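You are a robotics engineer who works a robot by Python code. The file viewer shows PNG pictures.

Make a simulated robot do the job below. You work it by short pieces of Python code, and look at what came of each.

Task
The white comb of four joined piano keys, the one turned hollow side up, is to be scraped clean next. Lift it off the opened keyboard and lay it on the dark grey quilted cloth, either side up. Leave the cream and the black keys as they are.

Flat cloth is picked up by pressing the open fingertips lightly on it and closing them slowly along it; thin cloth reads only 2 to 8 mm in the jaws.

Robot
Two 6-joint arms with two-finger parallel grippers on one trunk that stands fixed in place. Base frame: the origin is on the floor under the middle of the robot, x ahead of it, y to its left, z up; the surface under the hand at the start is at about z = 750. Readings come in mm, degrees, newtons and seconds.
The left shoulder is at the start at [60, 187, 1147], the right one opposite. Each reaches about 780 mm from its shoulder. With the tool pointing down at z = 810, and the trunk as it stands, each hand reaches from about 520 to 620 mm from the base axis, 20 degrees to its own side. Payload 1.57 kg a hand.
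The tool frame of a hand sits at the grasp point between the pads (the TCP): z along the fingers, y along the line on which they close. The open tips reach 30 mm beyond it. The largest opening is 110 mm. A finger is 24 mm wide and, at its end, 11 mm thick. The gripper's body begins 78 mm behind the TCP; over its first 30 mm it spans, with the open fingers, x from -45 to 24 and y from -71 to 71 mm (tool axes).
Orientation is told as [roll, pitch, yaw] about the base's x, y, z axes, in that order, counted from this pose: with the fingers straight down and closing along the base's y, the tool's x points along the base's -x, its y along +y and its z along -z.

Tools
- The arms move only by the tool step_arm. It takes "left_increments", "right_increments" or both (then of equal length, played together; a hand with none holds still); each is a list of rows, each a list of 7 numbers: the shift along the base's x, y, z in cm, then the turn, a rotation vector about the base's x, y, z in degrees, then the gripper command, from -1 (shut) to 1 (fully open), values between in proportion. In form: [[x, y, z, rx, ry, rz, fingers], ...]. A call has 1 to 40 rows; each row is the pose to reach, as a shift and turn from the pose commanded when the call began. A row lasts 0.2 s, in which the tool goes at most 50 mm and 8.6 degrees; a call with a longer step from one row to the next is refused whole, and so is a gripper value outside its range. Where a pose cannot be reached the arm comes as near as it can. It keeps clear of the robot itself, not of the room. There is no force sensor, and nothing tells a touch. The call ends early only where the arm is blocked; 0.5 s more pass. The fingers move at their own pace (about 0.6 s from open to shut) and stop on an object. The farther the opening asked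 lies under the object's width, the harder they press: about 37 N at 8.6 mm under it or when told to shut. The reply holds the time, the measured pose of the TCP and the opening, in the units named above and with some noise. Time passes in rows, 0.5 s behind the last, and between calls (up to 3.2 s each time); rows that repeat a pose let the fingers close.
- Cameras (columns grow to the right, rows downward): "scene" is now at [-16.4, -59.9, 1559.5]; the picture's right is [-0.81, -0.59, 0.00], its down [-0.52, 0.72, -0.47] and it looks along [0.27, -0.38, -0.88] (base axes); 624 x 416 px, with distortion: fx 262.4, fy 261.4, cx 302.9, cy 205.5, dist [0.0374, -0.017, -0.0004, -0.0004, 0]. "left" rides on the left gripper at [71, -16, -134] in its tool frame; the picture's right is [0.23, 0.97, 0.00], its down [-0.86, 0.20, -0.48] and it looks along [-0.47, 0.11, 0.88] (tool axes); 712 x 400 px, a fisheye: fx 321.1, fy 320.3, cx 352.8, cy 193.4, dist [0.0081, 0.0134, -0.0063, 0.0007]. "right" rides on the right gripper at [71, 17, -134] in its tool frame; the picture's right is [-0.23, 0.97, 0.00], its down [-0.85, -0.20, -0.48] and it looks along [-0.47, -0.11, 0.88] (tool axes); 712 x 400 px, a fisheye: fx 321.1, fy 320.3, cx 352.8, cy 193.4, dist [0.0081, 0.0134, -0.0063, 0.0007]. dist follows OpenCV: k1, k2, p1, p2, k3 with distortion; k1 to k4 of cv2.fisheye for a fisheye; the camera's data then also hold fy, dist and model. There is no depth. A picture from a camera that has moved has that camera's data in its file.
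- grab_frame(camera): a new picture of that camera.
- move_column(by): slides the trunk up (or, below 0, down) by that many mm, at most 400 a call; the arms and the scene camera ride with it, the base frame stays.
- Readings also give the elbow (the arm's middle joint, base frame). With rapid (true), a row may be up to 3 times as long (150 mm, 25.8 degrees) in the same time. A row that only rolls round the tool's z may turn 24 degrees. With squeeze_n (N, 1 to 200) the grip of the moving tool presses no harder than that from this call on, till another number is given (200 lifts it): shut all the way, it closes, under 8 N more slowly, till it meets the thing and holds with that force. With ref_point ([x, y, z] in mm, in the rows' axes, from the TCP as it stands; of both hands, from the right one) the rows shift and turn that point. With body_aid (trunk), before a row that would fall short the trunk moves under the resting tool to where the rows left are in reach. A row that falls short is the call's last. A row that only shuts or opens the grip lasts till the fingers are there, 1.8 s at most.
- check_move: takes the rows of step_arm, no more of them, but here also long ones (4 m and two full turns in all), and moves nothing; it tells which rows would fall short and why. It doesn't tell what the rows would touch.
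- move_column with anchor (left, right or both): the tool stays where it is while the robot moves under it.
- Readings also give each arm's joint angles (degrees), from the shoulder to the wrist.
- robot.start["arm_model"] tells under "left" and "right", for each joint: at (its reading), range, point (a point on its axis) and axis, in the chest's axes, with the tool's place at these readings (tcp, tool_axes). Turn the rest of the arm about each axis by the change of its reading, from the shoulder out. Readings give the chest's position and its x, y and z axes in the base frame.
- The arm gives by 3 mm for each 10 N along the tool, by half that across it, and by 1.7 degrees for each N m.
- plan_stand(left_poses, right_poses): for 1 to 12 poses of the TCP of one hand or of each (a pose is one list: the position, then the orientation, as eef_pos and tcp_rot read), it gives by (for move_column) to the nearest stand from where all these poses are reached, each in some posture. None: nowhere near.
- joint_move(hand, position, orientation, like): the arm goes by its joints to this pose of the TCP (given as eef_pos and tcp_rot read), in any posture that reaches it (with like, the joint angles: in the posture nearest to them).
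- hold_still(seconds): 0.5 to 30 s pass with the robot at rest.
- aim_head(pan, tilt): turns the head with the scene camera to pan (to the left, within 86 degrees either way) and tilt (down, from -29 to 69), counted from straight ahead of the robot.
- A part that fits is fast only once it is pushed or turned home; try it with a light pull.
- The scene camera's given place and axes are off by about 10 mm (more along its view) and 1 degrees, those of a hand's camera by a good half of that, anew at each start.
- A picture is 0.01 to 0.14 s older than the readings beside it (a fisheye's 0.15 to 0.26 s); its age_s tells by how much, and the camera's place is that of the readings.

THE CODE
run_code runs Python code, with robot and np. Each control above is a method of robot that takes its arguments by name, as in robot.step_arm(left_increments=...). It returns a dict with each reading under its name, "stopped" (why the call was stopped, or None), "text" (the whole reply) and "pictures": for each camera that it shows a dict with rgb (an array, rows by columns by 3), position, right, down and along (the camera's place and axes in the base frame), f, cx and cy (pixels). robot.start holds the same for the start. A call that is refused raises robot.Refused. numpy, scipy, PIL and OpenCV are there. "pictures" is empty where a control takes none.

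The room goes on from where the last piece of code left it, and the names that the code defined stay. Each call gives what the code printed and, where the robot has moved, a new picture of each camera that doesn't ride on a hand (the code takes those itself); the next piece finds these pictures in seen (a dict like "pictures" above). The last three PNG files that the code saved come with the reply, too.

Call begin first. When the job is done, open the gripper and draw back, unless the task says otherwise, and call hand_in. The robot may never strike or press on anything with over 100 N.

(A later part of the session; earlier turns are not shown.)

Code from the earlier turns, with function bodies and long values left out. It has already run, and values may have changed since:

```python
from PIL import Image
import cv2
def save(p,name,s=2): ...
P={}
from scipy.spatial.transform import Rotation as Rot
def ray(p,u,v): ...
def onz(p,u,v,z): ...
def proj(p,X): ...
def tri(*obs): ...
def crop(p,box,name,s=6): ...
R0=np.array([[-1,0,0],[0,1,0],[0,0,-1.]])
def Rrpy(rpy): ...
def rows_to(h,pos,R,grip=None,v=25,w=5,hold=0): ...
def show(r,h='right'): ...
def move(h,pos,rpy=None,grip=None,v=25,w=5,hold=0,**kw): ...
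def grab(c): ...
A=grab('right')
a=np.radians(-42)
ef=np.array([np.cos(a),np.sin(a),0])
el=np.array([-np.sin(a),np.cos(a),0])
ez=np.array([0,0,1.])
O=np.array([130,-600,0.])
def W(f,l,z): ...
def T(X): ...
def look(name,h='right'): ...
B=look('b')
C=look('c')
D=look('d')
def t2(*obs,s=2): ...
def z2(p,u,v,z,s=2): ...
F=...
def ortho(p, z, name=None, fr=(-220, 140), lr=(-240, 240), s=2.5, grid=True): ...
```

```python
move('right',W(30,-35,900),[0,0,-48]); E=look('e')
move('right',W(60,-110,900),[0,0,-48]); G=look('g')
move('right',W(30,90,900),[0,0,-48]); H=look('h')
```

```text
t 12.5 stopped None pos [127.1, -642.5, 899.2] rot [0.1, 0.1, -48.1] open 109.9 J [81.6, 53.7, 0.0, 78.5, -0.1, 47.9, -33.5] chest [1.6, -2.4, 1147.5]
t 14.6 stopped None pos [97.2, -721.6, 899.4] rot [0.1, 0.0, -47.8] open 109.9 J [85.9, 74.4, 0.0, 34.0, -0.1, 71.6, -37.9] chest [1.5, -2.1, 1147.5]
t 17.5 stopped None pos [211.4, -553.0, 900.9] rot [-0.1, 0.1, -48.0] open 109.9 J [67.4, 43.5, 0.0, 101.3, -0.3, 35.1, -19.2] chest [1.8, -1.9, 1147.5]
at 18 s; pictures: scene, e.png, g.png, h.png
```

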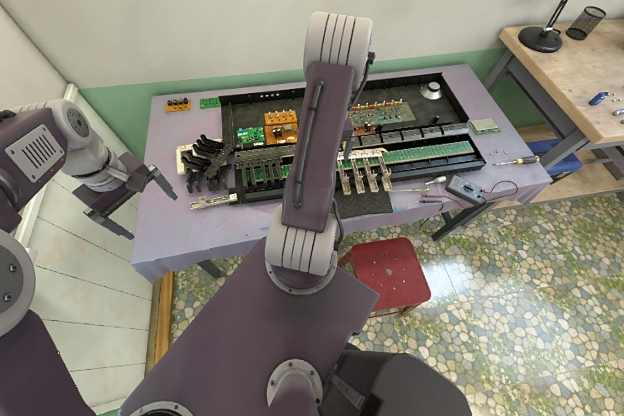

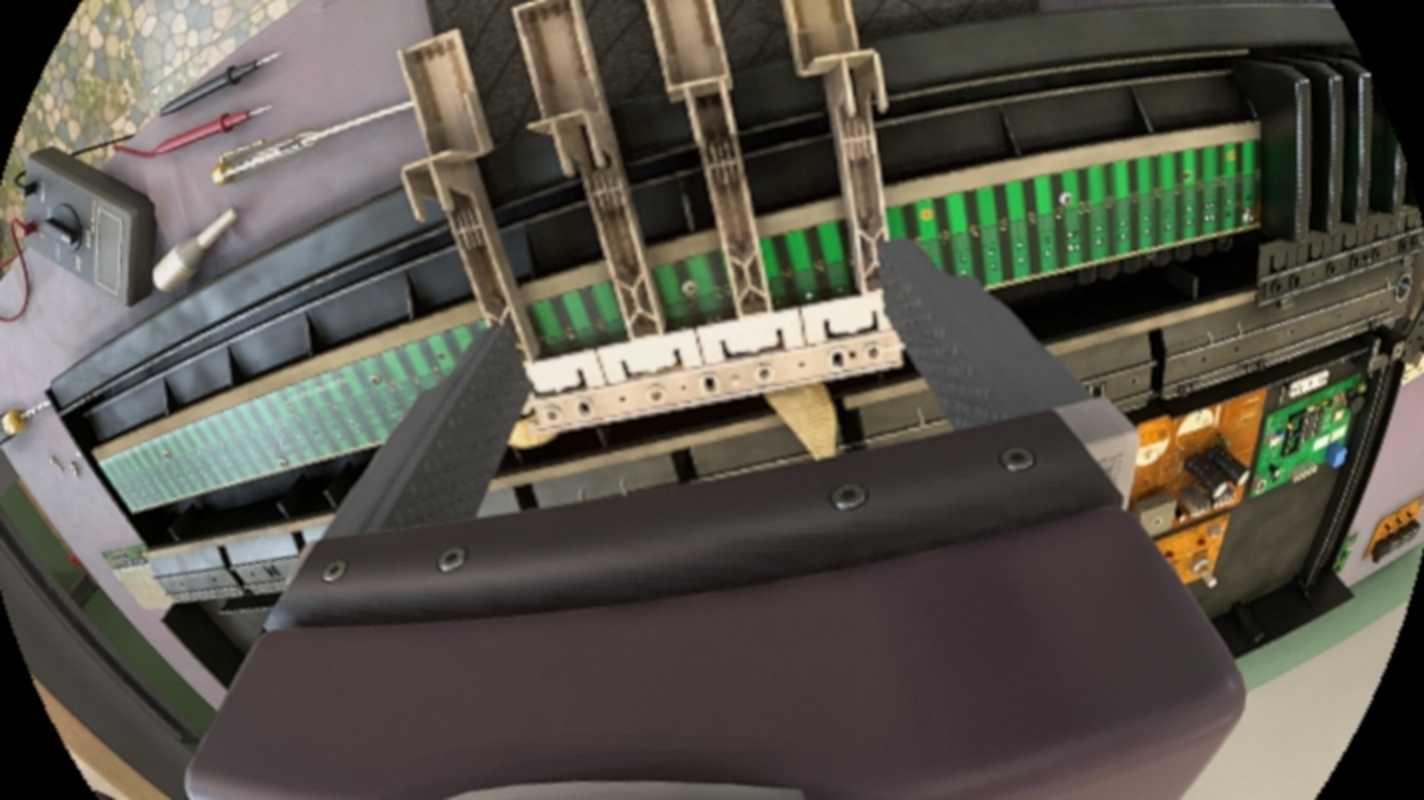

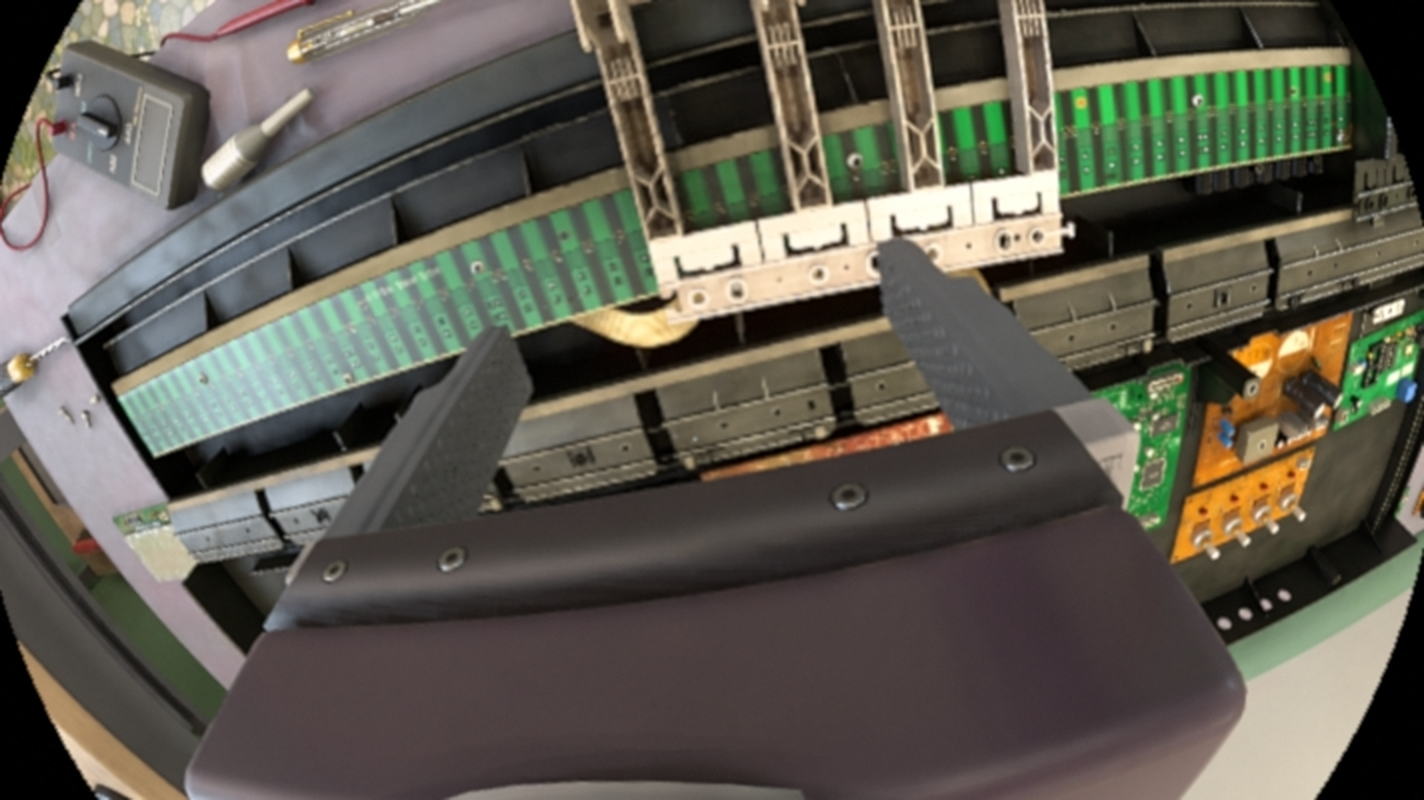

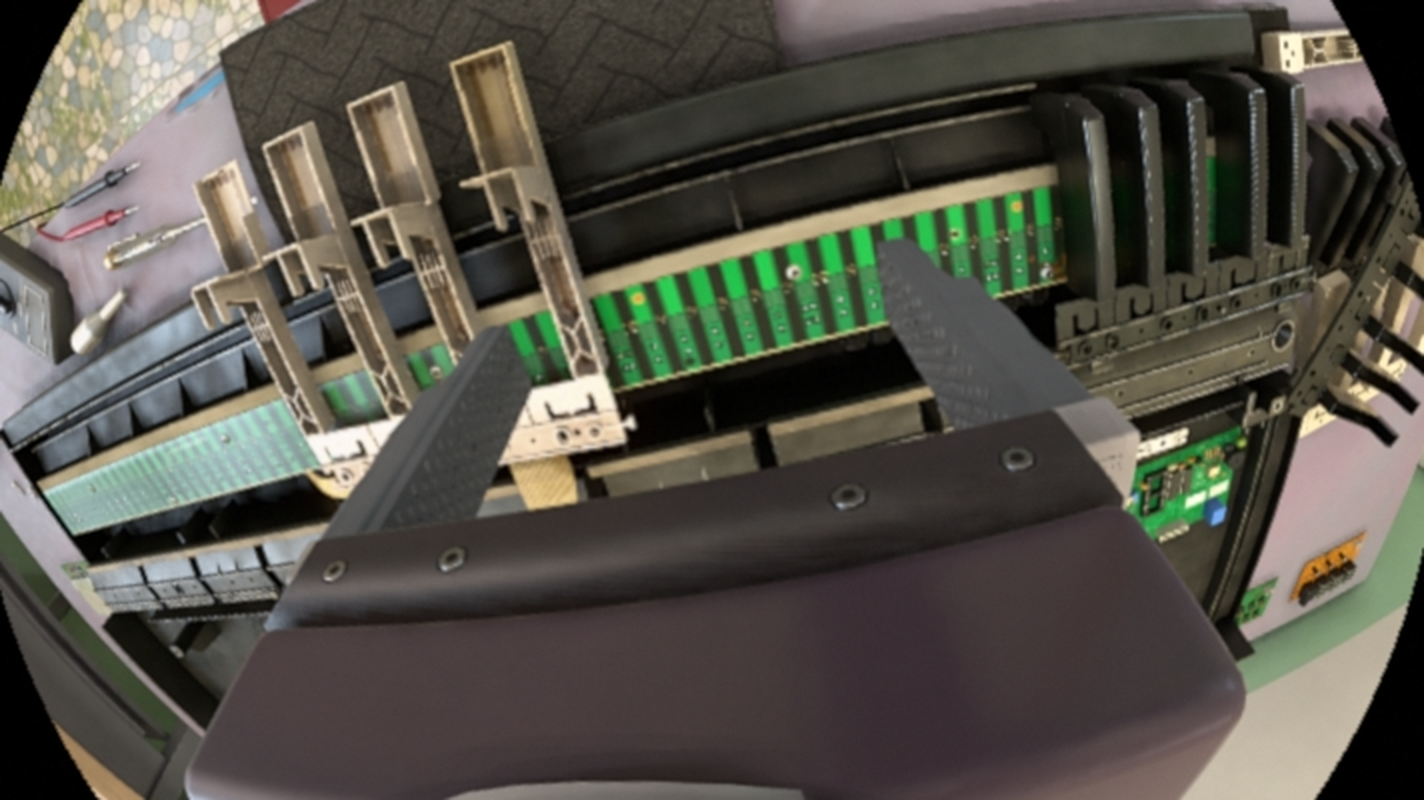

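```python
F={
'pcb screw':[(A,646,276),(C,800,411),(E,689,288),(G,854,160),(H,435,372)],
'pcb screw2':[(A,921,235),(E,1066,199),(G,1198,100),(H,793,271)],
'pcb dot':[(E,927,214),(G,1081,102),(H,638,298)],
'spine peg':[(A,797,329),(G,1071,230),(H,631,423)],
'spine hole L':[(E,873,352),(G,1036,236),(H,594,431)],
'spine hole R':[(E,553,415),(G,699,298)],
'spine FL':[(A,786,289),(E,882,291),(G,1058,171),(H,606,375)],
'spine FR':[(G,648,240),(H,306,436),(C,643,459)],
'k1 X':[(E,869,248),(G,1041,131),(H,574,340)],
'k2 X':[(E,747,272),(G,920,146)],
'k3 X':[(E,639,300),(G,810,171)],
'k4 X':[(G,658,205),(H,309,405)],
'k1 ribs':[(E,856,138),(G,1029,16),(H,541,238)],
'k2 ribs':[(E,720,163),(G,904,28),(H,432,273)],
'k3 ribs':[(E,604,196),(G,786,44),(H,346,297)],
'k4 ribs':[(E,468,237),(G,623,77),(H,263,335)],
'k1 hook corner R':[(E,797,73),(H,461,184),(D,612,346)],
'k4 hook corner R':[(E,403,171),(H,193,289),(C,598,311),(D,330,380)],
'k4 hook end':[(E,420,219),(H,209,327),(C,607,350),(D,342,415)],
}
for k,o in F.items(): print(k,*t2(*o))
Rs=Rot.from_rotvec(ef*np.radians(-55))*Rrpy([0,0,-42])
print((Rs.as_matrix()@R0)[:,2], el)
print(robot.check_move(right_increments=rows_to('right',W(-50,150,900),Rs))['text'])
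```

```text
pcb screw [ 37.6 -44.7 787. ] [2.3, 0.5, 1.0, 0.9, 0.8]
pcb screw2 [ 46.5 121.4 787.7] [2.0, 1.2, 1.3, 0.8]
pcb dot [ 38.   57.6 786.3] [1.1, 0.8, 0.4]
spine peg [ 85.3  36.7 800. ] [2.0, 1.2, 0.8]
spine hole L [ 84.4  19.6 800.2] [1.0, 0.7, 0.3]
spine hole R [  67.9 -117.6  802.6] [0.5, 0.5]
spine FL [ 60.6  33.5 796.8] [2.5, 4.7, 2.6, 2.2]
spine FR [  41.5 -128.3  797.8] [0.2, 0.1, 0.2]
k1 X [ 41.9  29.  799.1] [2.1, 1.8, 0.5]
k2 X [ 36.8 -20.3 797.2] [1.0, 1.0]
k3 X [ 33.8 -63.6 798.8] [1.4, 1.4]
k4 X [  30.2 -121.3  790.6] [1.1, 1.1]
k1 ribs [ -2.   34.4 799.7] [1.1, 1.0, 0.4]
k2 ribs [ -7.  -15.6 798.9] [1.8, 1.0, 1.0]
k3 ribs [-12.  -58.9 801.4] [1.8, 1.0, 1.1]
k4 ribs [ -16.7 -115.5  800.9] [1.6, 2.4, 2.3]
k1 hook corner R [-32.6  19.4 812.2] [1.5, 1.9, 2.0]
k4 hook corner R [ -50.7 -120.   821. ] [0.5, 0.3, 1.1, 1.2]
k4 hook end [ -32.4 -121.4  822.4] [0.4, 0.0, 0.4, 0.7]
[-0.5 -0.6 -0.6] [0.7 0.7 0. ]
every row is in reach
at 18 s; pictures: scene
```

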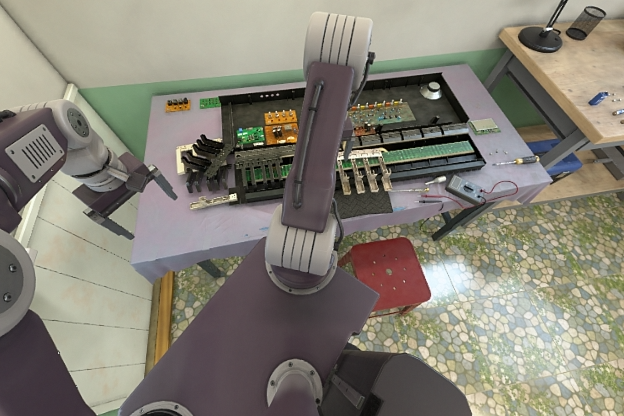

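```python
Rs=Rot.from_rotvec(ef*np.radians(-50))*Rrpy([0,0,-42])
move('right',W(-60,110,910),[0,0,-42])
move('right',W(-60,110,885),Rs); I=look('i')
crop(I,(200,20,520,220),'i2.png',4)
```

```text
t 19.3 stopped None pos [155.7, -477.6, 912.4] rot [0.0, 0.2, -41.9] open 109.9 J [71.7, 31.0, 0.0, 126.1, -0.1, 22.9, -29.7] chest [0.8, -2.1, 1147.2]
t 22.0 stopped None pos [158.7, -477.4, 885.1] rot [-49.9, 0.0, -42.0] open 109.9 J [34.2, 52.1, 0.0, 130.5, -84.4, 49.6, 93.5] chest [2.3, -1.3, 1146.1]
at 23 s; pictures: scene, i.png, i2.png
```

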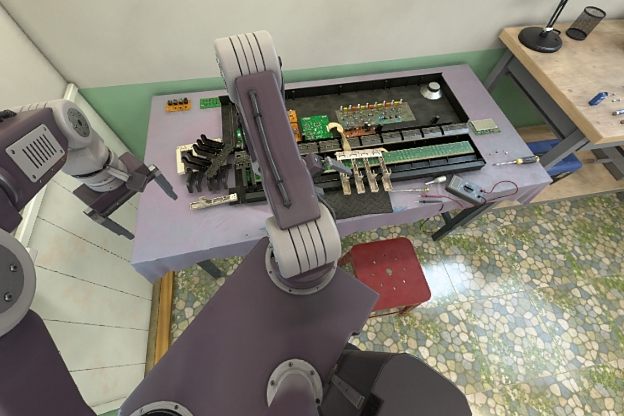

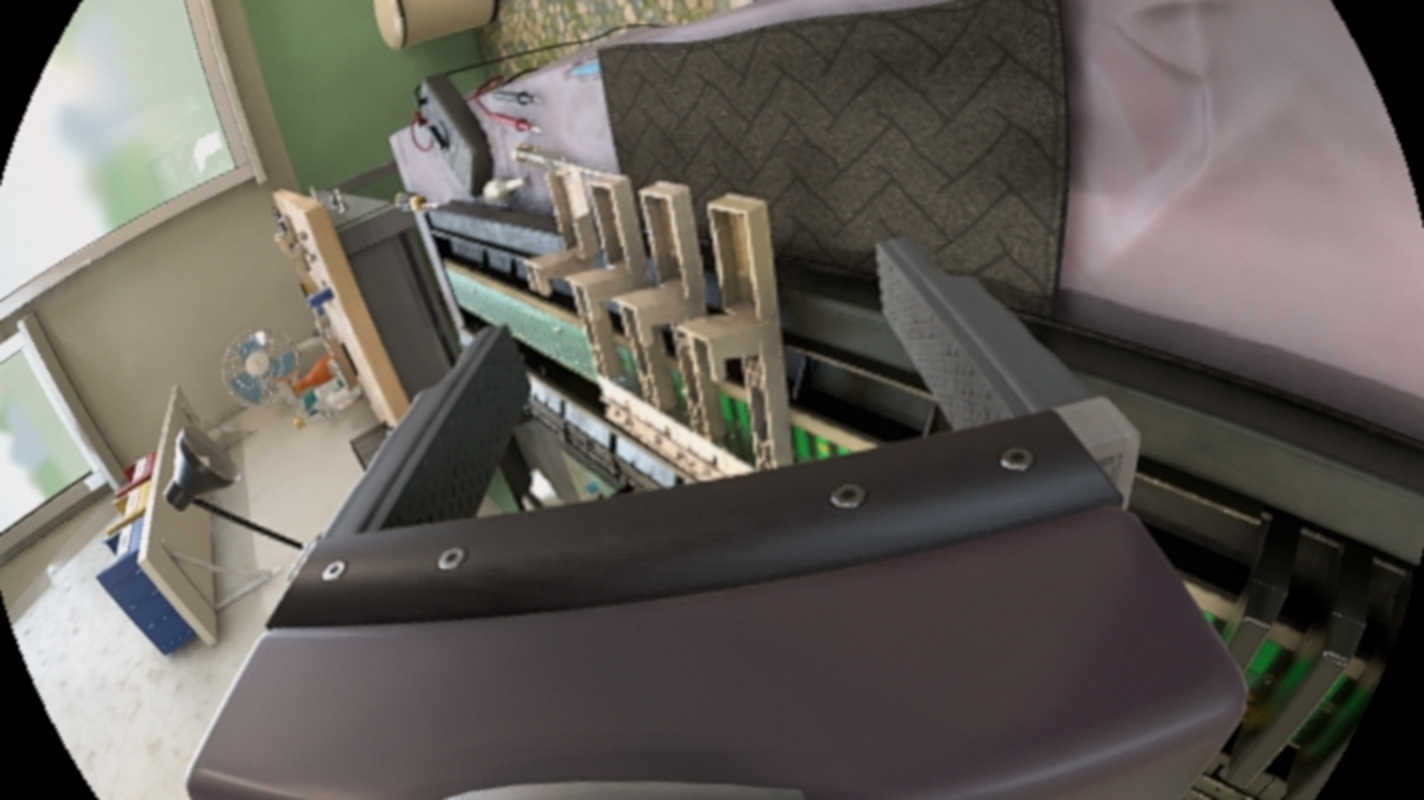

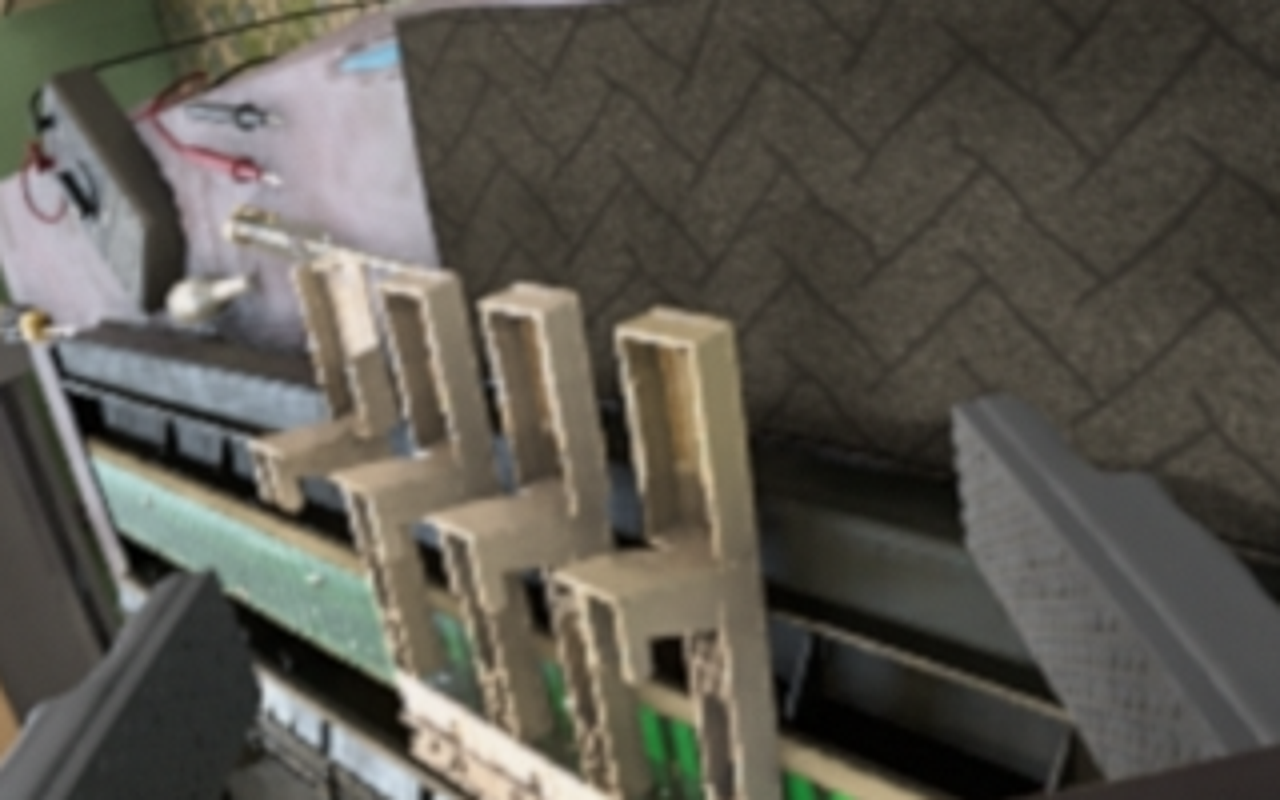

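```python
from scipy.optimize import least_squares
views=dict(A=A,B=B,C=C,D=D,E=E,G=G,H=H,I=I,S=P['right'])
sift=cv2.SIFT_create(contrastThreshold=0.02)
mask=np.zeros((800,1424),np.uint8)
cv2.fillPoly(mask,[np.array([(60,20),(1360,20),(1380,420),(1150,420),(1100,380),(910,225),(865,235),(880,330),(930,420),(520,500),(540,380),(510,310),(470,330),(290,540),(60,560)])],255)
kp={}
for k,p in views.items():
    g=cv2.resize(cv2.cvtColor(p['rgb'],cv2.COLOR_RGB2GRAY),None,fx=2,fy=2,interpolation=cv2.INTER_CUBIC)
    g=cv2.createCLAHE(2.0,(8,8)).apply(g)
    kp[k]=sift.detectAndCompute(g,mask)
M=[];ks=list(views)
bf=cv2.BFMatcher()
for i in range(len(ks)):
  for j in range(i+1,len(ks)):
    a_,b_=ks[i],ks[j];n=0
    for m,m2 in bf.knnMatch(kp[a_][1],kp[b_][1],k=2):
        if m.distance<0.72*m2.distance:
            u=(np.array(kp[a_][0][m.queryIdx].pt)+.5)/2-.5; v=(np.array(kp[b_][0][m.trainIdx].pt)+.5)/2-.5
            X,e=tri((views[a_],*u),(views[b_],*v))
            if e[0]<4 and 735<X[2]<830: M.append((a_,b_,u,v));n+=1
    print(a_,b_,n,end='; ')
def Rc(p):
    R=np.stack([p['right'],p['down'],p['along']],1);U,_,V=np.linalg.svd(R);return U@V
def corr(p,x):
    R=Rc(p);q=dict(p);R2=R@Rot.from_rotvec(np.radians(x[:3])).as_matrix()
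    q['position']=p['position']+R@x[3:6];q['right'],q['down'],q['along']=R2.T;return q
d1=np.array([Rc(views[m[0]]).T@ray(views[m[0]],*m[2])[1] for m in M]);d2=np.array([Rc(views[m[1]]).T@ray(views[m[1]],*m[3])[1] for m in M])
R1=np.array([Rc(views[m[0]]) for m in M]);R2=np.array([Rc(views[m[1]]) for m in M])
o1=np.array([views[m[0]]['position'] for m in M]);o2=np.array([views[m[1]]['position'] for m in M])
def res(x):
    dR=Rot.from_rotvec(np.radians(x[:3])).as_matrix()
    a1=np.einsum('nij,nj->ni',R1,d1@dR.T);a2=np.einsum('nij,nj->ni',R2,d2@dR.T)
    n=np.cross(a1,a2);n/=np.linalg.norm(n,axis=1)[:,None]
    return np.r_[(((o1+R1@x[3:6])-(o2+R2@x[3:6]))*n).sum(1),x[:3]/0.6,x[3:6]/3]
sol=least_squares(res,np.zeros(6),loss='soft_l1',f_scale=0.7);xc=sol.x
print('\n',len(M),np.round(xc,2).tolist(),np.median(abs(res(np.zeros(6)))),np.median(abs(res(xc))))
```

```text
A B 66; A C 139; A D 100; A E 157; A G 69; A H 128; A I 15; A S 23; B C 196; B D 238; B E 7; B G 1; B H 34; B I 24; B S 3; C D 229; C E 57; C G 21; C H 97; C I 88; C S 0; D E 21; D G 3; D H 116; D I 85; D S 4; E G 107; E H 76; E I 0; E S 24; G H 36; G I 0; G S 26; H I 24; H S 33; I S 0; 
 2247 [-1.07, -0.04, -0.04, 4.1, 5.36, -8.13] 0.9785700144976488 0.7174836047914965
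at 23 s; pictures: none, as the robot has not moved
```

```python
def camtool(x):
    p=dict(A); p['position']=np.array([71,17,-134.]); 
    Rt=Rrpy([0.1,0.1,0.1]).as_matrix()@R0; S=P['right']
    for k in ['right','down','along']: p[k]=Rt.T@S[k]
    return corr(p,x)
im=cv2.resize(I['rgb'],None,fx=3,fy=3,interpolation=cv2.INTER_CUBIC); im=(255*(im/255.)**0.6).astype(np.uint8)
for x,col in [(np.zeros(6),(255,0,0)),(xc,(0,255,0))]:
    q=camtool(x)
    for sy in (-1,1):
        pts=[(12,sy*55,-30),(12,sy*55,30),(-12,sy*55,30),(-12,sy*55,-30)]
        uv=(proj(q,pts)+.5)*3-.5
        cv2.polylines(im,[uv.astype(np.int32)],False,col,1)
Image.fromarray(im[300:900,450:1750]).save('f.png')
def t2c(*obs,x=None): return t2(*[(corr(p,xc if x is None else x),u,v) for p,u,v in obs])
F.update({'cloth FR':[(B,466,179),(C,584,48),(D,342,139),(H,219,52),(I,598,50)],
'cloth FL':[(B,933,90),(D,840,16)],
'k1 tipL rim':[(A,765,46),(C,969,156),(H,504,45),(I,747,211)],
'k1 tipR rim':[(A,722,49),(B,733,273),(C,914,156),(D,600,226),(H,450,63),(I,708,205)],
'k1 tipL bottom':[(D,653,213),(H,513,42),(I,767,201)],
'probe red tip':[(A,350,112),(B,344,291),(C,419,187),(D,238,262),(E,272,109),(H,138,209),(I,540,130)]})
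for k,o in F.items(): print(k,*t2c(*o),'| nominal',*t2(*o))
```

```text
pcb screw [ 44.2 -42.6 799.6] [1.0, 0.5, 0.9, 0.0, 0.5] | nominal [ 37.6 -44.7 787. ] [2.3, 0.5, 1.0, 0.9, 0.8]
pcb screw2 [ 53.6 123.5 797.5] [0.5, 0.9, 0.7, 0.6] | nominal [ 46.5 121.4 787.7] [2.0, 1.2, 1.3, 0.8]
pcb dot [ 44.5  59.4 796.7] [0.9, 0.6, 0.5] | nominal [ 38.   57.6 786.3] [1.1, 0.8, 0.4]
spine peg [ 92.1  38.6 811.7] [0.6, 0.1, 0.6] | nominal [ 85.3  36.7 800. ] [2.0, 1.2, 0.8]
spine hole L [ 90.5  21.4 812. ] [0.8, 0.4, 0.7] | nominal [ 84.4  19.6 800.2] [1.0, 0.7, 0.3]
spine hole R [  73.5 -115.2  815.8] [0.3, 0.3] | nominal [  67.9 -117.6  802.6] [0.5, 0.5]
spine FL [ 67.4  35.3 808.1] [1.4, 4.6, 2.2, 2.0] | nominal [ 60.6  33.5 796.8] [2.5, 4.7, 2.6, 2.2]
spine FR [  47.4 -125.6  811.5] [0.5, 0.2, 0.3] | nominal [  41.5 -128.3  797.8] [0.2, 0.1, 0.2]
k1 X [ 48.1  30.7 810. ] [2.0, 1.4, 0.6] | nominal [ 41.9  29.  799.1] [2.1, 1.8, 0.5]
k2 X [ 43.  -18.4 807.9] [0.9, 0.9] | nominal [ 36.8 -20.3 797.2] [1.0, 1.0]
k3 X [ 39.9 -61.6 810.2] [1.3, 1.3] | nominal [ 33.8 -63.6 798.8] [1.4, 1.4]
k4 X [  36.3 -119.   803.6] [0.9, 0.9] | nominal [  30.2 -121.3  790.6] [1.1, 1.1]
k1 ribs [  4.2  36.2 809.7] [0.9, 0.7, 0.2] | nominal [ -2.   34.4 799.7] [1.1, 1.0, 0.4]
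k2 ribs [ -0.8 -13.8 809.6] [1.6, 0.8, 1.0] | nominal [ -7.  -15.6 798.9] [1.8, 1.0, 1.0]
k3 ribs [ -5.8 -57.  812.7] [1.6, 0.9, 1.0] | nominal [-12.  -58.9 801.4] [1.8, 1.0, 1.1]
k4 ribs [ -10.6 -113.1  813. ] [1.4, 2.3, 2.3] | nominal [ -16.7 -115.5  800.9] [1.6, 2.4, 2.3]
k1 hook corner R [-26.5  21.6 823.6] [1.8, 2.0, 2.4] | nominal [-32.6  19.4 812.2] [1.5, 1.9, 2.0]
k4 hook corner R [ -44.8 -117.1  833.2] [0.3, 0.4, 1.1, 0.9] | nominal [ -50.7 -120.   821. ] [0.5, 0.3, 1.1, 1.2]
k4 hook end [ -26.5 -118.4  835. ] [0.2, 0.3, 0.3, 0.6] | nominal [ -32.4 -121.4  822.4] [0.4, 0.0, 0.4, 0.7]
cloth FR [-151.  -105.7  756.3] [1.0, 0.8, 0.8, 0.3, 0.6] | nominal [-158.3 -105.1  753.4] [1.1, 2.3, 1.9, 2.7, 3.1]
cloth FL [-140.9  156.6  762.7] [0.1, 0.1] | nominal [-148.5  155.1  750.9] [0.2, 0.2]
k1 tipL rim [-70.6  52.3 807.7] [0.3, 0.6, 0.8, 0.1] | nominal [-77.8  49.  805.1] [1.1, 2.2, 4.0, 2.7]
k1 tipR rim [-73.6  29.5 806.2] [0.7, 1.3, 2.0, 0.8, 0.7, 2.2] | nominal [-81.4  27.2 802.6] [0.9, 3.0, 3.9, 2.2, 4.0, 5.1]
k1 tipL bottom [-71.3  52.5 796.6] [0.7, 0.5, 0.4] | nominal [-78.9  51.9 797.8] [2.4, 3.6, 2.1]
probe red tip [-109.4 -212.5  757.1] [0.3, 0.8, 0.4, 1.7, 1.2, 0.9, 0.3] | nominal [-117.4 -210.6  752.2] [0.5, 1.1, 0.6, 2.9, 3.2, 2.5, 4.7]
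at 23 s; pictures: f.png
```

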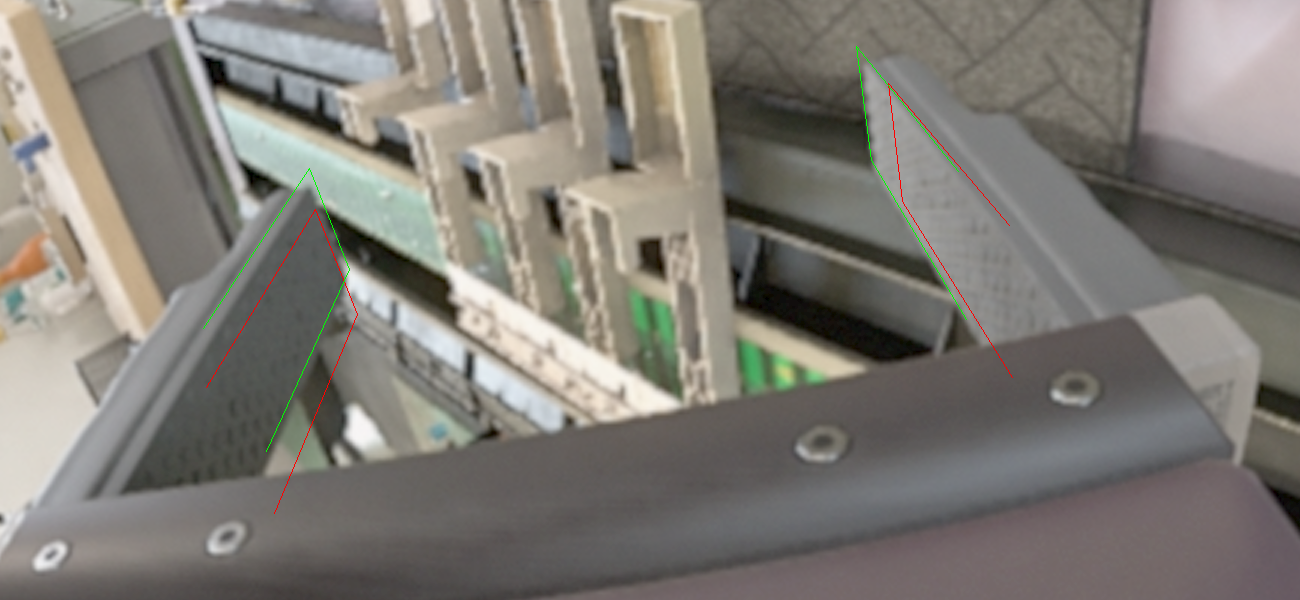

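```python
def Rt(yaw,roll=0,pitch=0): # roll about ef, pitch about el
    return Rot.from_rotvec(ef*np.radians(roll))*Rot.from_rotvec(el*np.radians(pitch))*Rrpy([0,0,yaw])
plan=[('J',W(-20,40,915),Rt(-42,-28,0)),('K',W(-30,0,915),Rt(-42,0,0)),('L',W(-70,-10,910),Rt(-42,0,-28)),('M',W(10,-20,920),Rt(-42,0,20)),('N',W(-20,-30,920),Rt(-42,22,0)),('Q',W(-20,10,920),Rt(-110,0,0)),('U',W(-20,-40,920),Rt(25,0,0))]
for k,pos,R in plan:
    t=robot.check_move(right_increments=rows_to('right',pos,R))['text']
    if 'every row' not in t: print(k,t); continue
    move('right',pos,R); robot.hold_still(seconds=1.0); views[k]=grab('right')
ims=[views[k]['rgb'] for k,_,_ in plan if k in views]
while len(ims)%2: ims.append(ims[0]*0)
Image.fromarray(np.vstack([np.hstack(ims[i:i+2]) for i in range(0,len(ims),2)])).save('m.png')
```

```text
t 24.2 stopped None pos [142.7, -556.7, 916.4] rot [-28.1, 0.1, -42.1] open 109.9 J [60.7, 37.5, 0.0, 121.0, -67.8, 28.9, 44.1] chest [1.9, -1.6, 1146.1]
t 26.8 stopped None pos [106.5, -579.2, 915.2] rot [0.2, -0.1, -42.1] open 109.9 J [83.5, 41.3, 0.0, 101.3, 0.6, 37.3, -41.9] chest [0.7, -1.1, 1147.8]
t 29.7 stopped None pos [69.9, -559.5, 910.2] rot [0.0, -28.0, -42.0] open 109.9 J [104.3, 36.5, 0.0, 126.4, 83.4, 24.7, -141.9] chest [0.6, -0.7, 1147.8]
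t 33.1 stopped None pos [122.3, -620.3, 921.2] rot [0.1, 20.2, -42.1] open 109.9 J [75.7, 62.6, 0.0, 57.8, -11.3, 76.8, -29.3] chest [0.7, -2.6, 1147.6]
t 35.7 stopped None pos [96.1, -608.9, 919.4] rot [21.8, 0.2, -41.6] open 109.9 J [93.0, 59.0, 0.0, 66.3, 14.0, 72.5, -57.5] chest [0.2, -3.2, 1146.4]
t 40.1 stopped None pos [121.4, -578.0, 921.8] rot [0.1, -0.1, -110.1] open 109.9 J [81.1, 40.6, 0.0, 101.0, -0.1, 38.2, 29.0] chest [-0.5, -2.9, 1147.5]
t 47.2 stopped None pos [87.3, -615.9, 920.7] rot [0.1, 0.0, 25.3] open 109.9 J [86.4, 46.0, 0.0, 89.5, -0.2, 44.5, -111.4] chest [-0.4, -3.0, 1147.5]
at 48 s; pictures: scene, m.png
```

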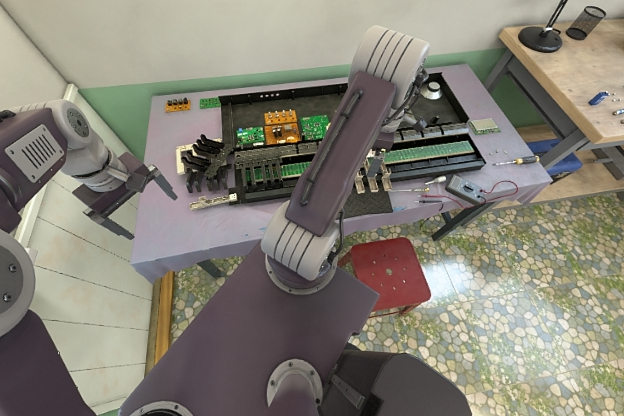

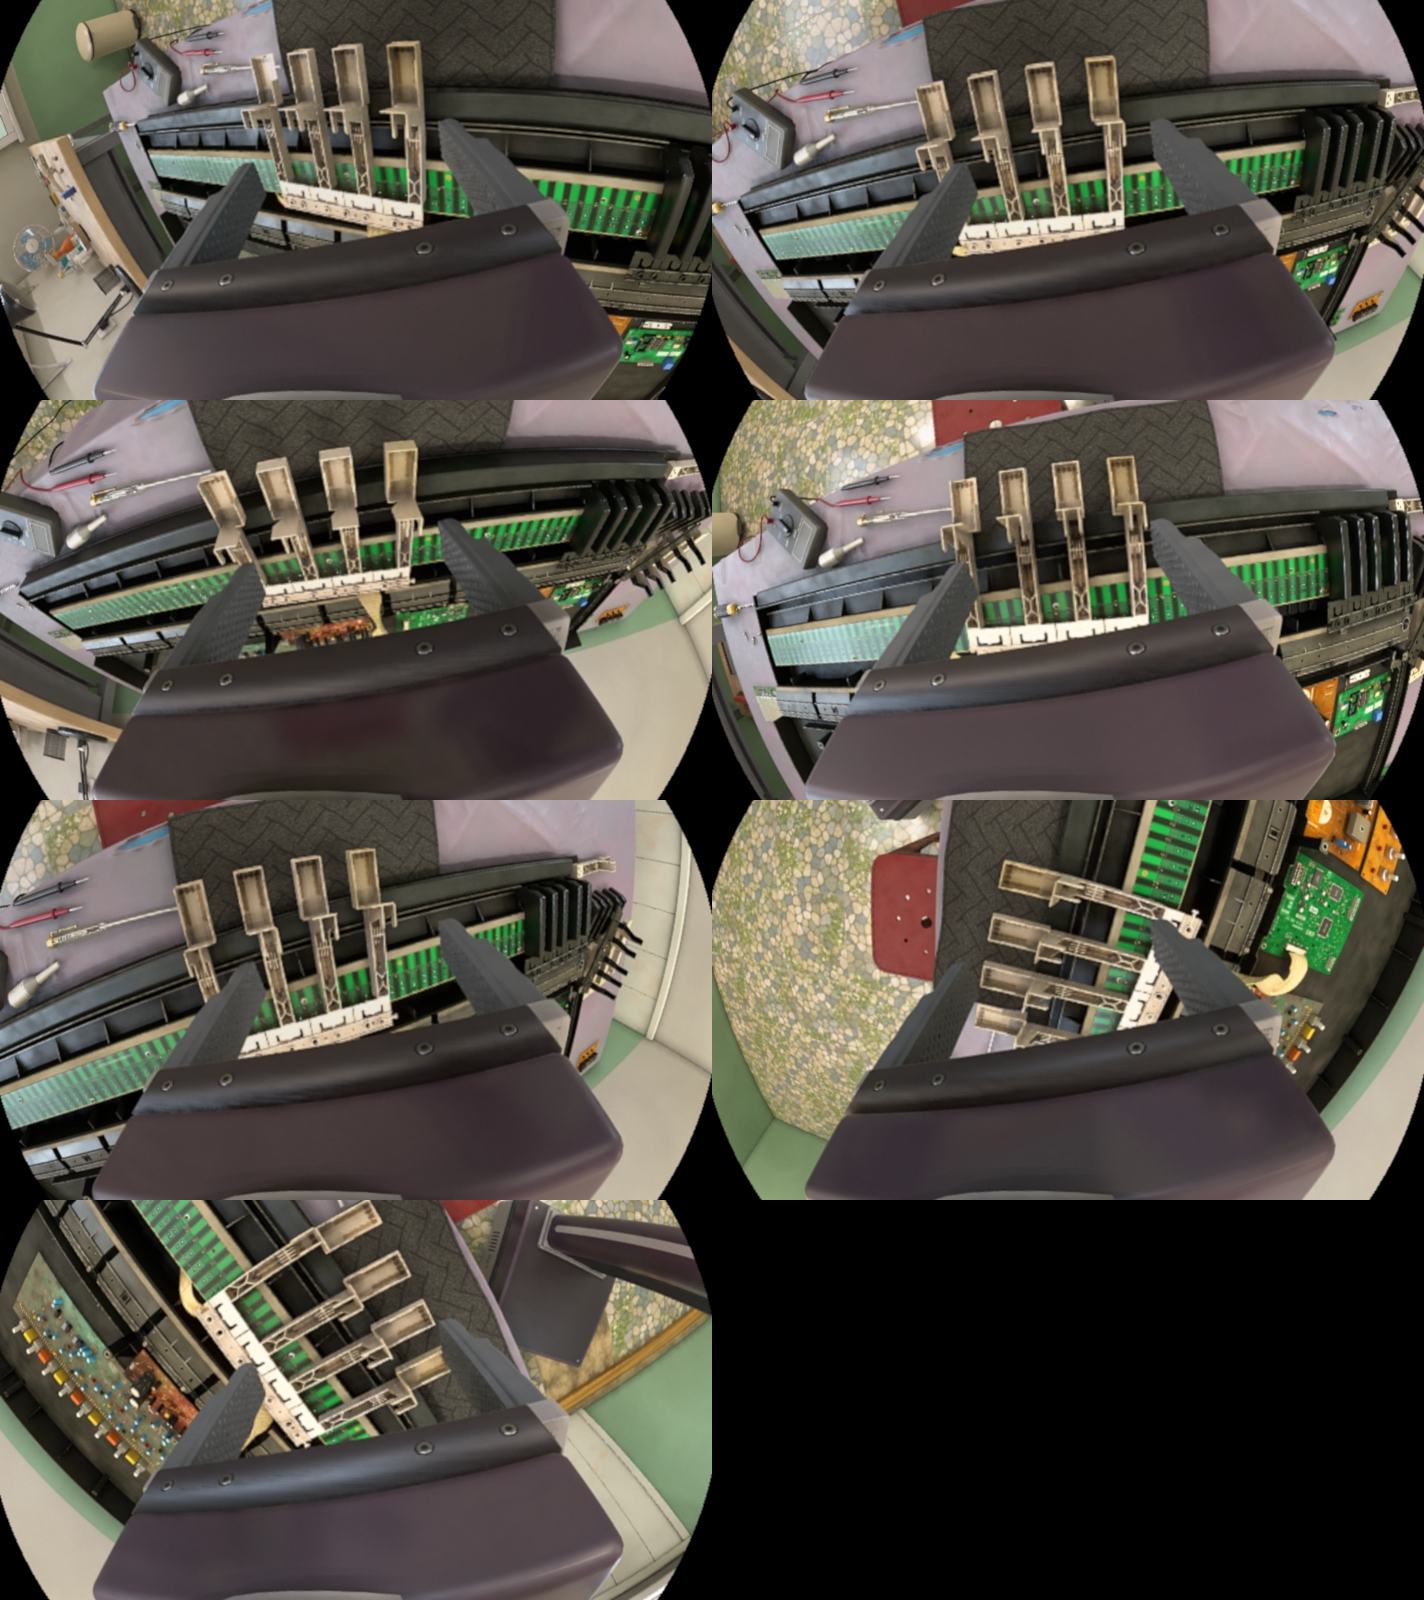

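```python
from scipy.sparse import lil_matrix
m1=cv2.resize(mask,(712,400),interpolation=cv2.INTER_NEAREST)
fr=(-200,260);lr=(-380,380);sc=2.0;zz=790
kp={}
for k,p in views.items():
    q=corr(p,xc)
    im=ortho(q,zz,None,fr,lr,sc,False); q2=dict(q); q2['rgb']=np.dstack([m1]*3); mk=(ortho(q2,zz,None,fr,lr,sc,False)[...,0]>250).astype(np.uint8)*255
    g=cv2.createCLAHE(2.0,(8,8)).apply(cv2.cvtColor(im,cv2.COLOR_RGB2GRAY))
    kk,dd=sift.detectAndCompute(g,mk)
    pts=np.array([x.pt for x in kk]); X=np.array([W(fr[1]-y/sc,lr[1]-x/sc,zz) for x,y in pts])
    sz=np.array([x.size for x in kk]); ok=sz<14
    kp[k]=(proj(q,X)[ok],dd[ok])
ks=list(views); par={}
def find(a):
    while par.setdefault(a,a)!=a: a=par[a]
    return a
cv_={k:corr(p,xc) for k,p in views.items()}
for i in range(len(ks)):
  for j in range(i+1,len(ks)):
    a_,b_=ks[i],ks[j]
    for m,m2 in bf.knnMatch(kp[a_][1],kp[b_][1],k=2):
        if m.distance<0.7*m2.distance:
            X,e=tri((cv_[a_],*kp[a_][0][m.queryIdx]),(cv_[b_],*kp[b_][0][m.trainIdx]))
            if e[0]<3 and 735<X[2]<840: par[find((a_,m.queryIdx))]=find((b_,m.trainIdx))
tr={}
for n in list(par): tr.setdefault(find(n),[]).append(n)
tracks=[]
for t in tr.values():
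    if len(t)>=4 and len({k for k,_ in t})==len(t):
        X,e=tri(*[(cv_[k],*kp[k][0][i]) for k,i in t])
        if max(e)<4: tracks.append((X,t))
print(len(tracks))
vi=np.array([ks.index(k) for X,t in tracks for k,i in t]); ti=np.array([n for n,(X,t) in enumerate(tracks) for _ in t])
dc=np.array([Rc(views[k]).T@ray(views[k],*kp[k][0][i])[1] for X,t in tracks for k,i in t])
print(dict(zip(ks,np.bincount(vi).tolist())))
Rv=np.array([Rc(views[k]) for k in ks]); ov=np.array([views[k]['position'] for k in ks]); nv=len(ks); nt=len(tracks)
def solveX(x):
    y=x[6:].reshape(nv,6)+x[:6]
    R=Rv@Rot.from_rotvec(np.radians(y[:,:3])).as_matrix(); o=ov+np.einsum('nij,nj->ni',Rv,y[:,3:])
    d=np.einsum('nij,nj->ni',R[vi],dc); Mm=np.eye(3)-d[:,:,None]*d[:,None,:]
    A_=np.zeros((nt,3,3));b_=np.zeros((nt,3));np.add.at(A_,ti,Mm);np.add.at(b_,ti,np.einsum('nij,nj->ni',Mm,o[vi]))
    X=np.linalg.solve(A_,b_[...,None])[...,0]
    v=X[ti]-o[vi]; v/=np.linalg.norm(v,axis=1)[:,None]
    return X,np.einsum('nij,nj->ni',Mm,v)*321
def res2(x):
    e=solveX(x)[1].ravel()/0.5; e=np.sign(e)*np.sqrt(2*(np.sqrt(1+e*e)-1))
    y=x[6:].reshape(nv,6)
    return np.r_[e,x[:3]/0.6,x[3:6]/4,(y[:,:3]/0.15).ravel(),(y[:,3:]/0.8).ravel()]
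sol=least_squares(res2,np.r_[xc,np.zeros(nv*6)],max_nfev=25); xb=sol.x
cov=np.linalg.inv(sol.jac.T@sol.jac)
print(np.round(xb[:6],2).tolist(),np.round(np.sqrt(np.diag(cov))[:6],2).tolist()); X3,e=solveX(xb); print('px',np.median(np.linalg.norm(e,axis=1)))
print(np.round(xb[6:].reshape(nv,6),1))
V={k:corr(views[k],xb[:6]+xb[6:].reshape(nv,6)[i]) for i,k in enumerate(ks)}
name={id(views[k]):k for k in ks}
def t3(*obs): return t2(*[(V[name[id(p)]],u,v) for p,u,v in obs])
for k,o in F.items(): print(k,*t3(*o))
TX=np.array([T(x) for x in X3])
cl=TX[(TX[:,0]<-50)&(TX[:,0]>-140)&(TX[:,1]>-90)&(TX[:,1]<145)&(TX[:,2]<775)]; print('cloth',len(cl),np.percentile(cl[:,2],[10,50,90]))
```

```text
819
{'A': 279, 'B': 248, 'C': 476, 'D': 403, 'E': 142, 'G': 89, 'H': 308, 'I': 218, 'S': 49, 'J': 273, 'K': 525, 'L': 225, 'M': 409, 'N': 423, 'Q': 221, 'U': 218}
[-0.76, 0.11, 0.02, 2.61, 3.57, -7.83] [0.08, 0.1, 0.1, 0.57, 0.62, 0.89]
px 0.1869069562698138
[[-0.1 -0.   0.1 -0.1  0.8 -0.4]
 [-0.  -0.  -0.  -0.5 -0.6  0.8]
 [-0.  -0.1  0.   0.5 -0.2  1.5]
 [ 0.   0.  -0.   0.1  1.2  0.3]
 [ 0.  -0.   0.   0.9  0.4 -0.5]
 [ 0.  -0.1  0.  -0.1  0.1  0.2]
 [ 0.1 -0.  -0.  -0.7  0.2  0.4]
 [-0.   0.   0.   0.7 -0.1 -0.2]
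 [ 0.   0.   0.   0.1 -0.1  0. ]
 [ 0.   0.1 -0.1 -0.5 -0.5  0.3]
 [ 0.  -0.  -0.   0.6  0.6 -0.3]
 [-0.  -0.  -0.  -0.2 -0.  -0.2]
 [ 0.   0.1 -0.   0.4  0.  -0.9]
 [-0.  -0.   0.1  0.  -0.4 -0.6]
 [ 0.   0.  -0.  -1.1 -0.6 -0.1]
 [-0.   0.   0.   0.1 -0.6 -0.5]]
pcb screw [ 41.6 -42.6 797.5] [0.4, 0.1, 0.2, 0.2, 0.1]
pcb screw2 [ 50.6 123.2 797.7] [0.3, 0.3, 0.1, 0.4]
pcb dot [ 41.5  59.4 796.2] [0.1, 0.0, 0.1]
spine peg [ 89.5  38.3 810.3] [0.1, 0.0, 0.1]
spine hole L [ 87.6  21.5 810.8] [0.2, 0.1, 0.1]
spine hole R [  72.1 -115.8  811.2] [0.0, 0.0]
spine FL [ 64.6  35.4 807.1] [1.1, 3.7, 1.8, 1.3]
spine FR [  44.6 -125.8  809. ] [0.6, 0.1, 0.6]
k1 X [ 45.2  30.9 809.1] [1.3, 1.2, 0.0]
k2 X [ 41.3 -17.7 803.6] [0.5, 0.5]
k3 X [ 38.1 -61.6 805.9] [1.0, 1.0]
k4 X [  33.5 -119.4  801. ] [1.0, 1.0]
k1 ribs [  1.4  36.3 809.2] [0.2, 0.6, 0.4]
k2 ribs [ -3.5 -13.6 808.5] [1.1, 0.4, 0.7]
k3 ribs [ -8.5 -56.8 811.1] [1.2, 0.5, 1.0]
k4 ribs [ -13.2 -113.2  810.8] [1.0, 2.4, 2.1]
k1 hook corner R [-29.3  22.3 824.8] [1.8, 2.2, 2.4]
k4 hook corner R [ -47.2 -116.5  832.1] [0.2, 0.5, 0.7, 0.4]
k4 hook end [ -29.  -117.8  833.7] [0.3, 0.3, 0.2, 0.4]
cloth FR [-153.8 -105.5  754.8] [0.5, 0.4, 0.3, 0.6, 0.2]
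cloth FL [-143.5  158.6  753.5] [0.3, 0.3]
k1 tipL rim [-73.2  51.9 806.6] [0.4, 0.5, 0.7, 0.2]
k1 tipR rim [-76.2  29.2 804.8] [1.0, 2.0, 2.0, 0.8, 0.6, 2.1]
k1 tipL bottom [-73.9  52.3 795.8] [0.3, 0.3, 0.1]
probe red tip [-112.3 -212.2  755. ] [0.2, 0.6, 0.7, 0.8, 1.0, 1.2, 0.7]
cloth 474 [753.4 754.  755.3]
at 48 s; pictures: none, as the robot has not moved
```

```python
for k in V: print(k,T(V[k]['position']))
ortho(V['E'],808,'o1.png',(-100,110),(-150,80),5)
ortho(V['M'],754,'o2.png',(-180,30),(-160,200),3.5)
ortho(V['B'],754,'o3.png',(-180,30),(-160,200),3.5);
```

```text
A [ -72.1   20.5 1156.1]
B [-181.6   39.8 1103.9]
C [-133.5  -51.3 1074.3]
D [-134.8   90.3 1074.3]
E [ -42.5   -6.4 1043.2]
G [ -12.   -84.1 1041.1]
H [ -40.3  117.4 1043.4]
I [-132.9  232.3  962.5]
S [ -38.7  284.9 1151.9]
J [ -91.8  125.5 1032.1]
K [-103.6   18.5 1057.8]
L [-203.    10.2 1002.6]
M [  -9.9   -0.6 1078.3]
N [ -91.9  -64.7 1060.3]
Q [ -30.3   83.2 1063.6]
U [ -66.9  -99.5 1063.4]
at 48 s; pictures: o1.png, o2.png, o3.png
```

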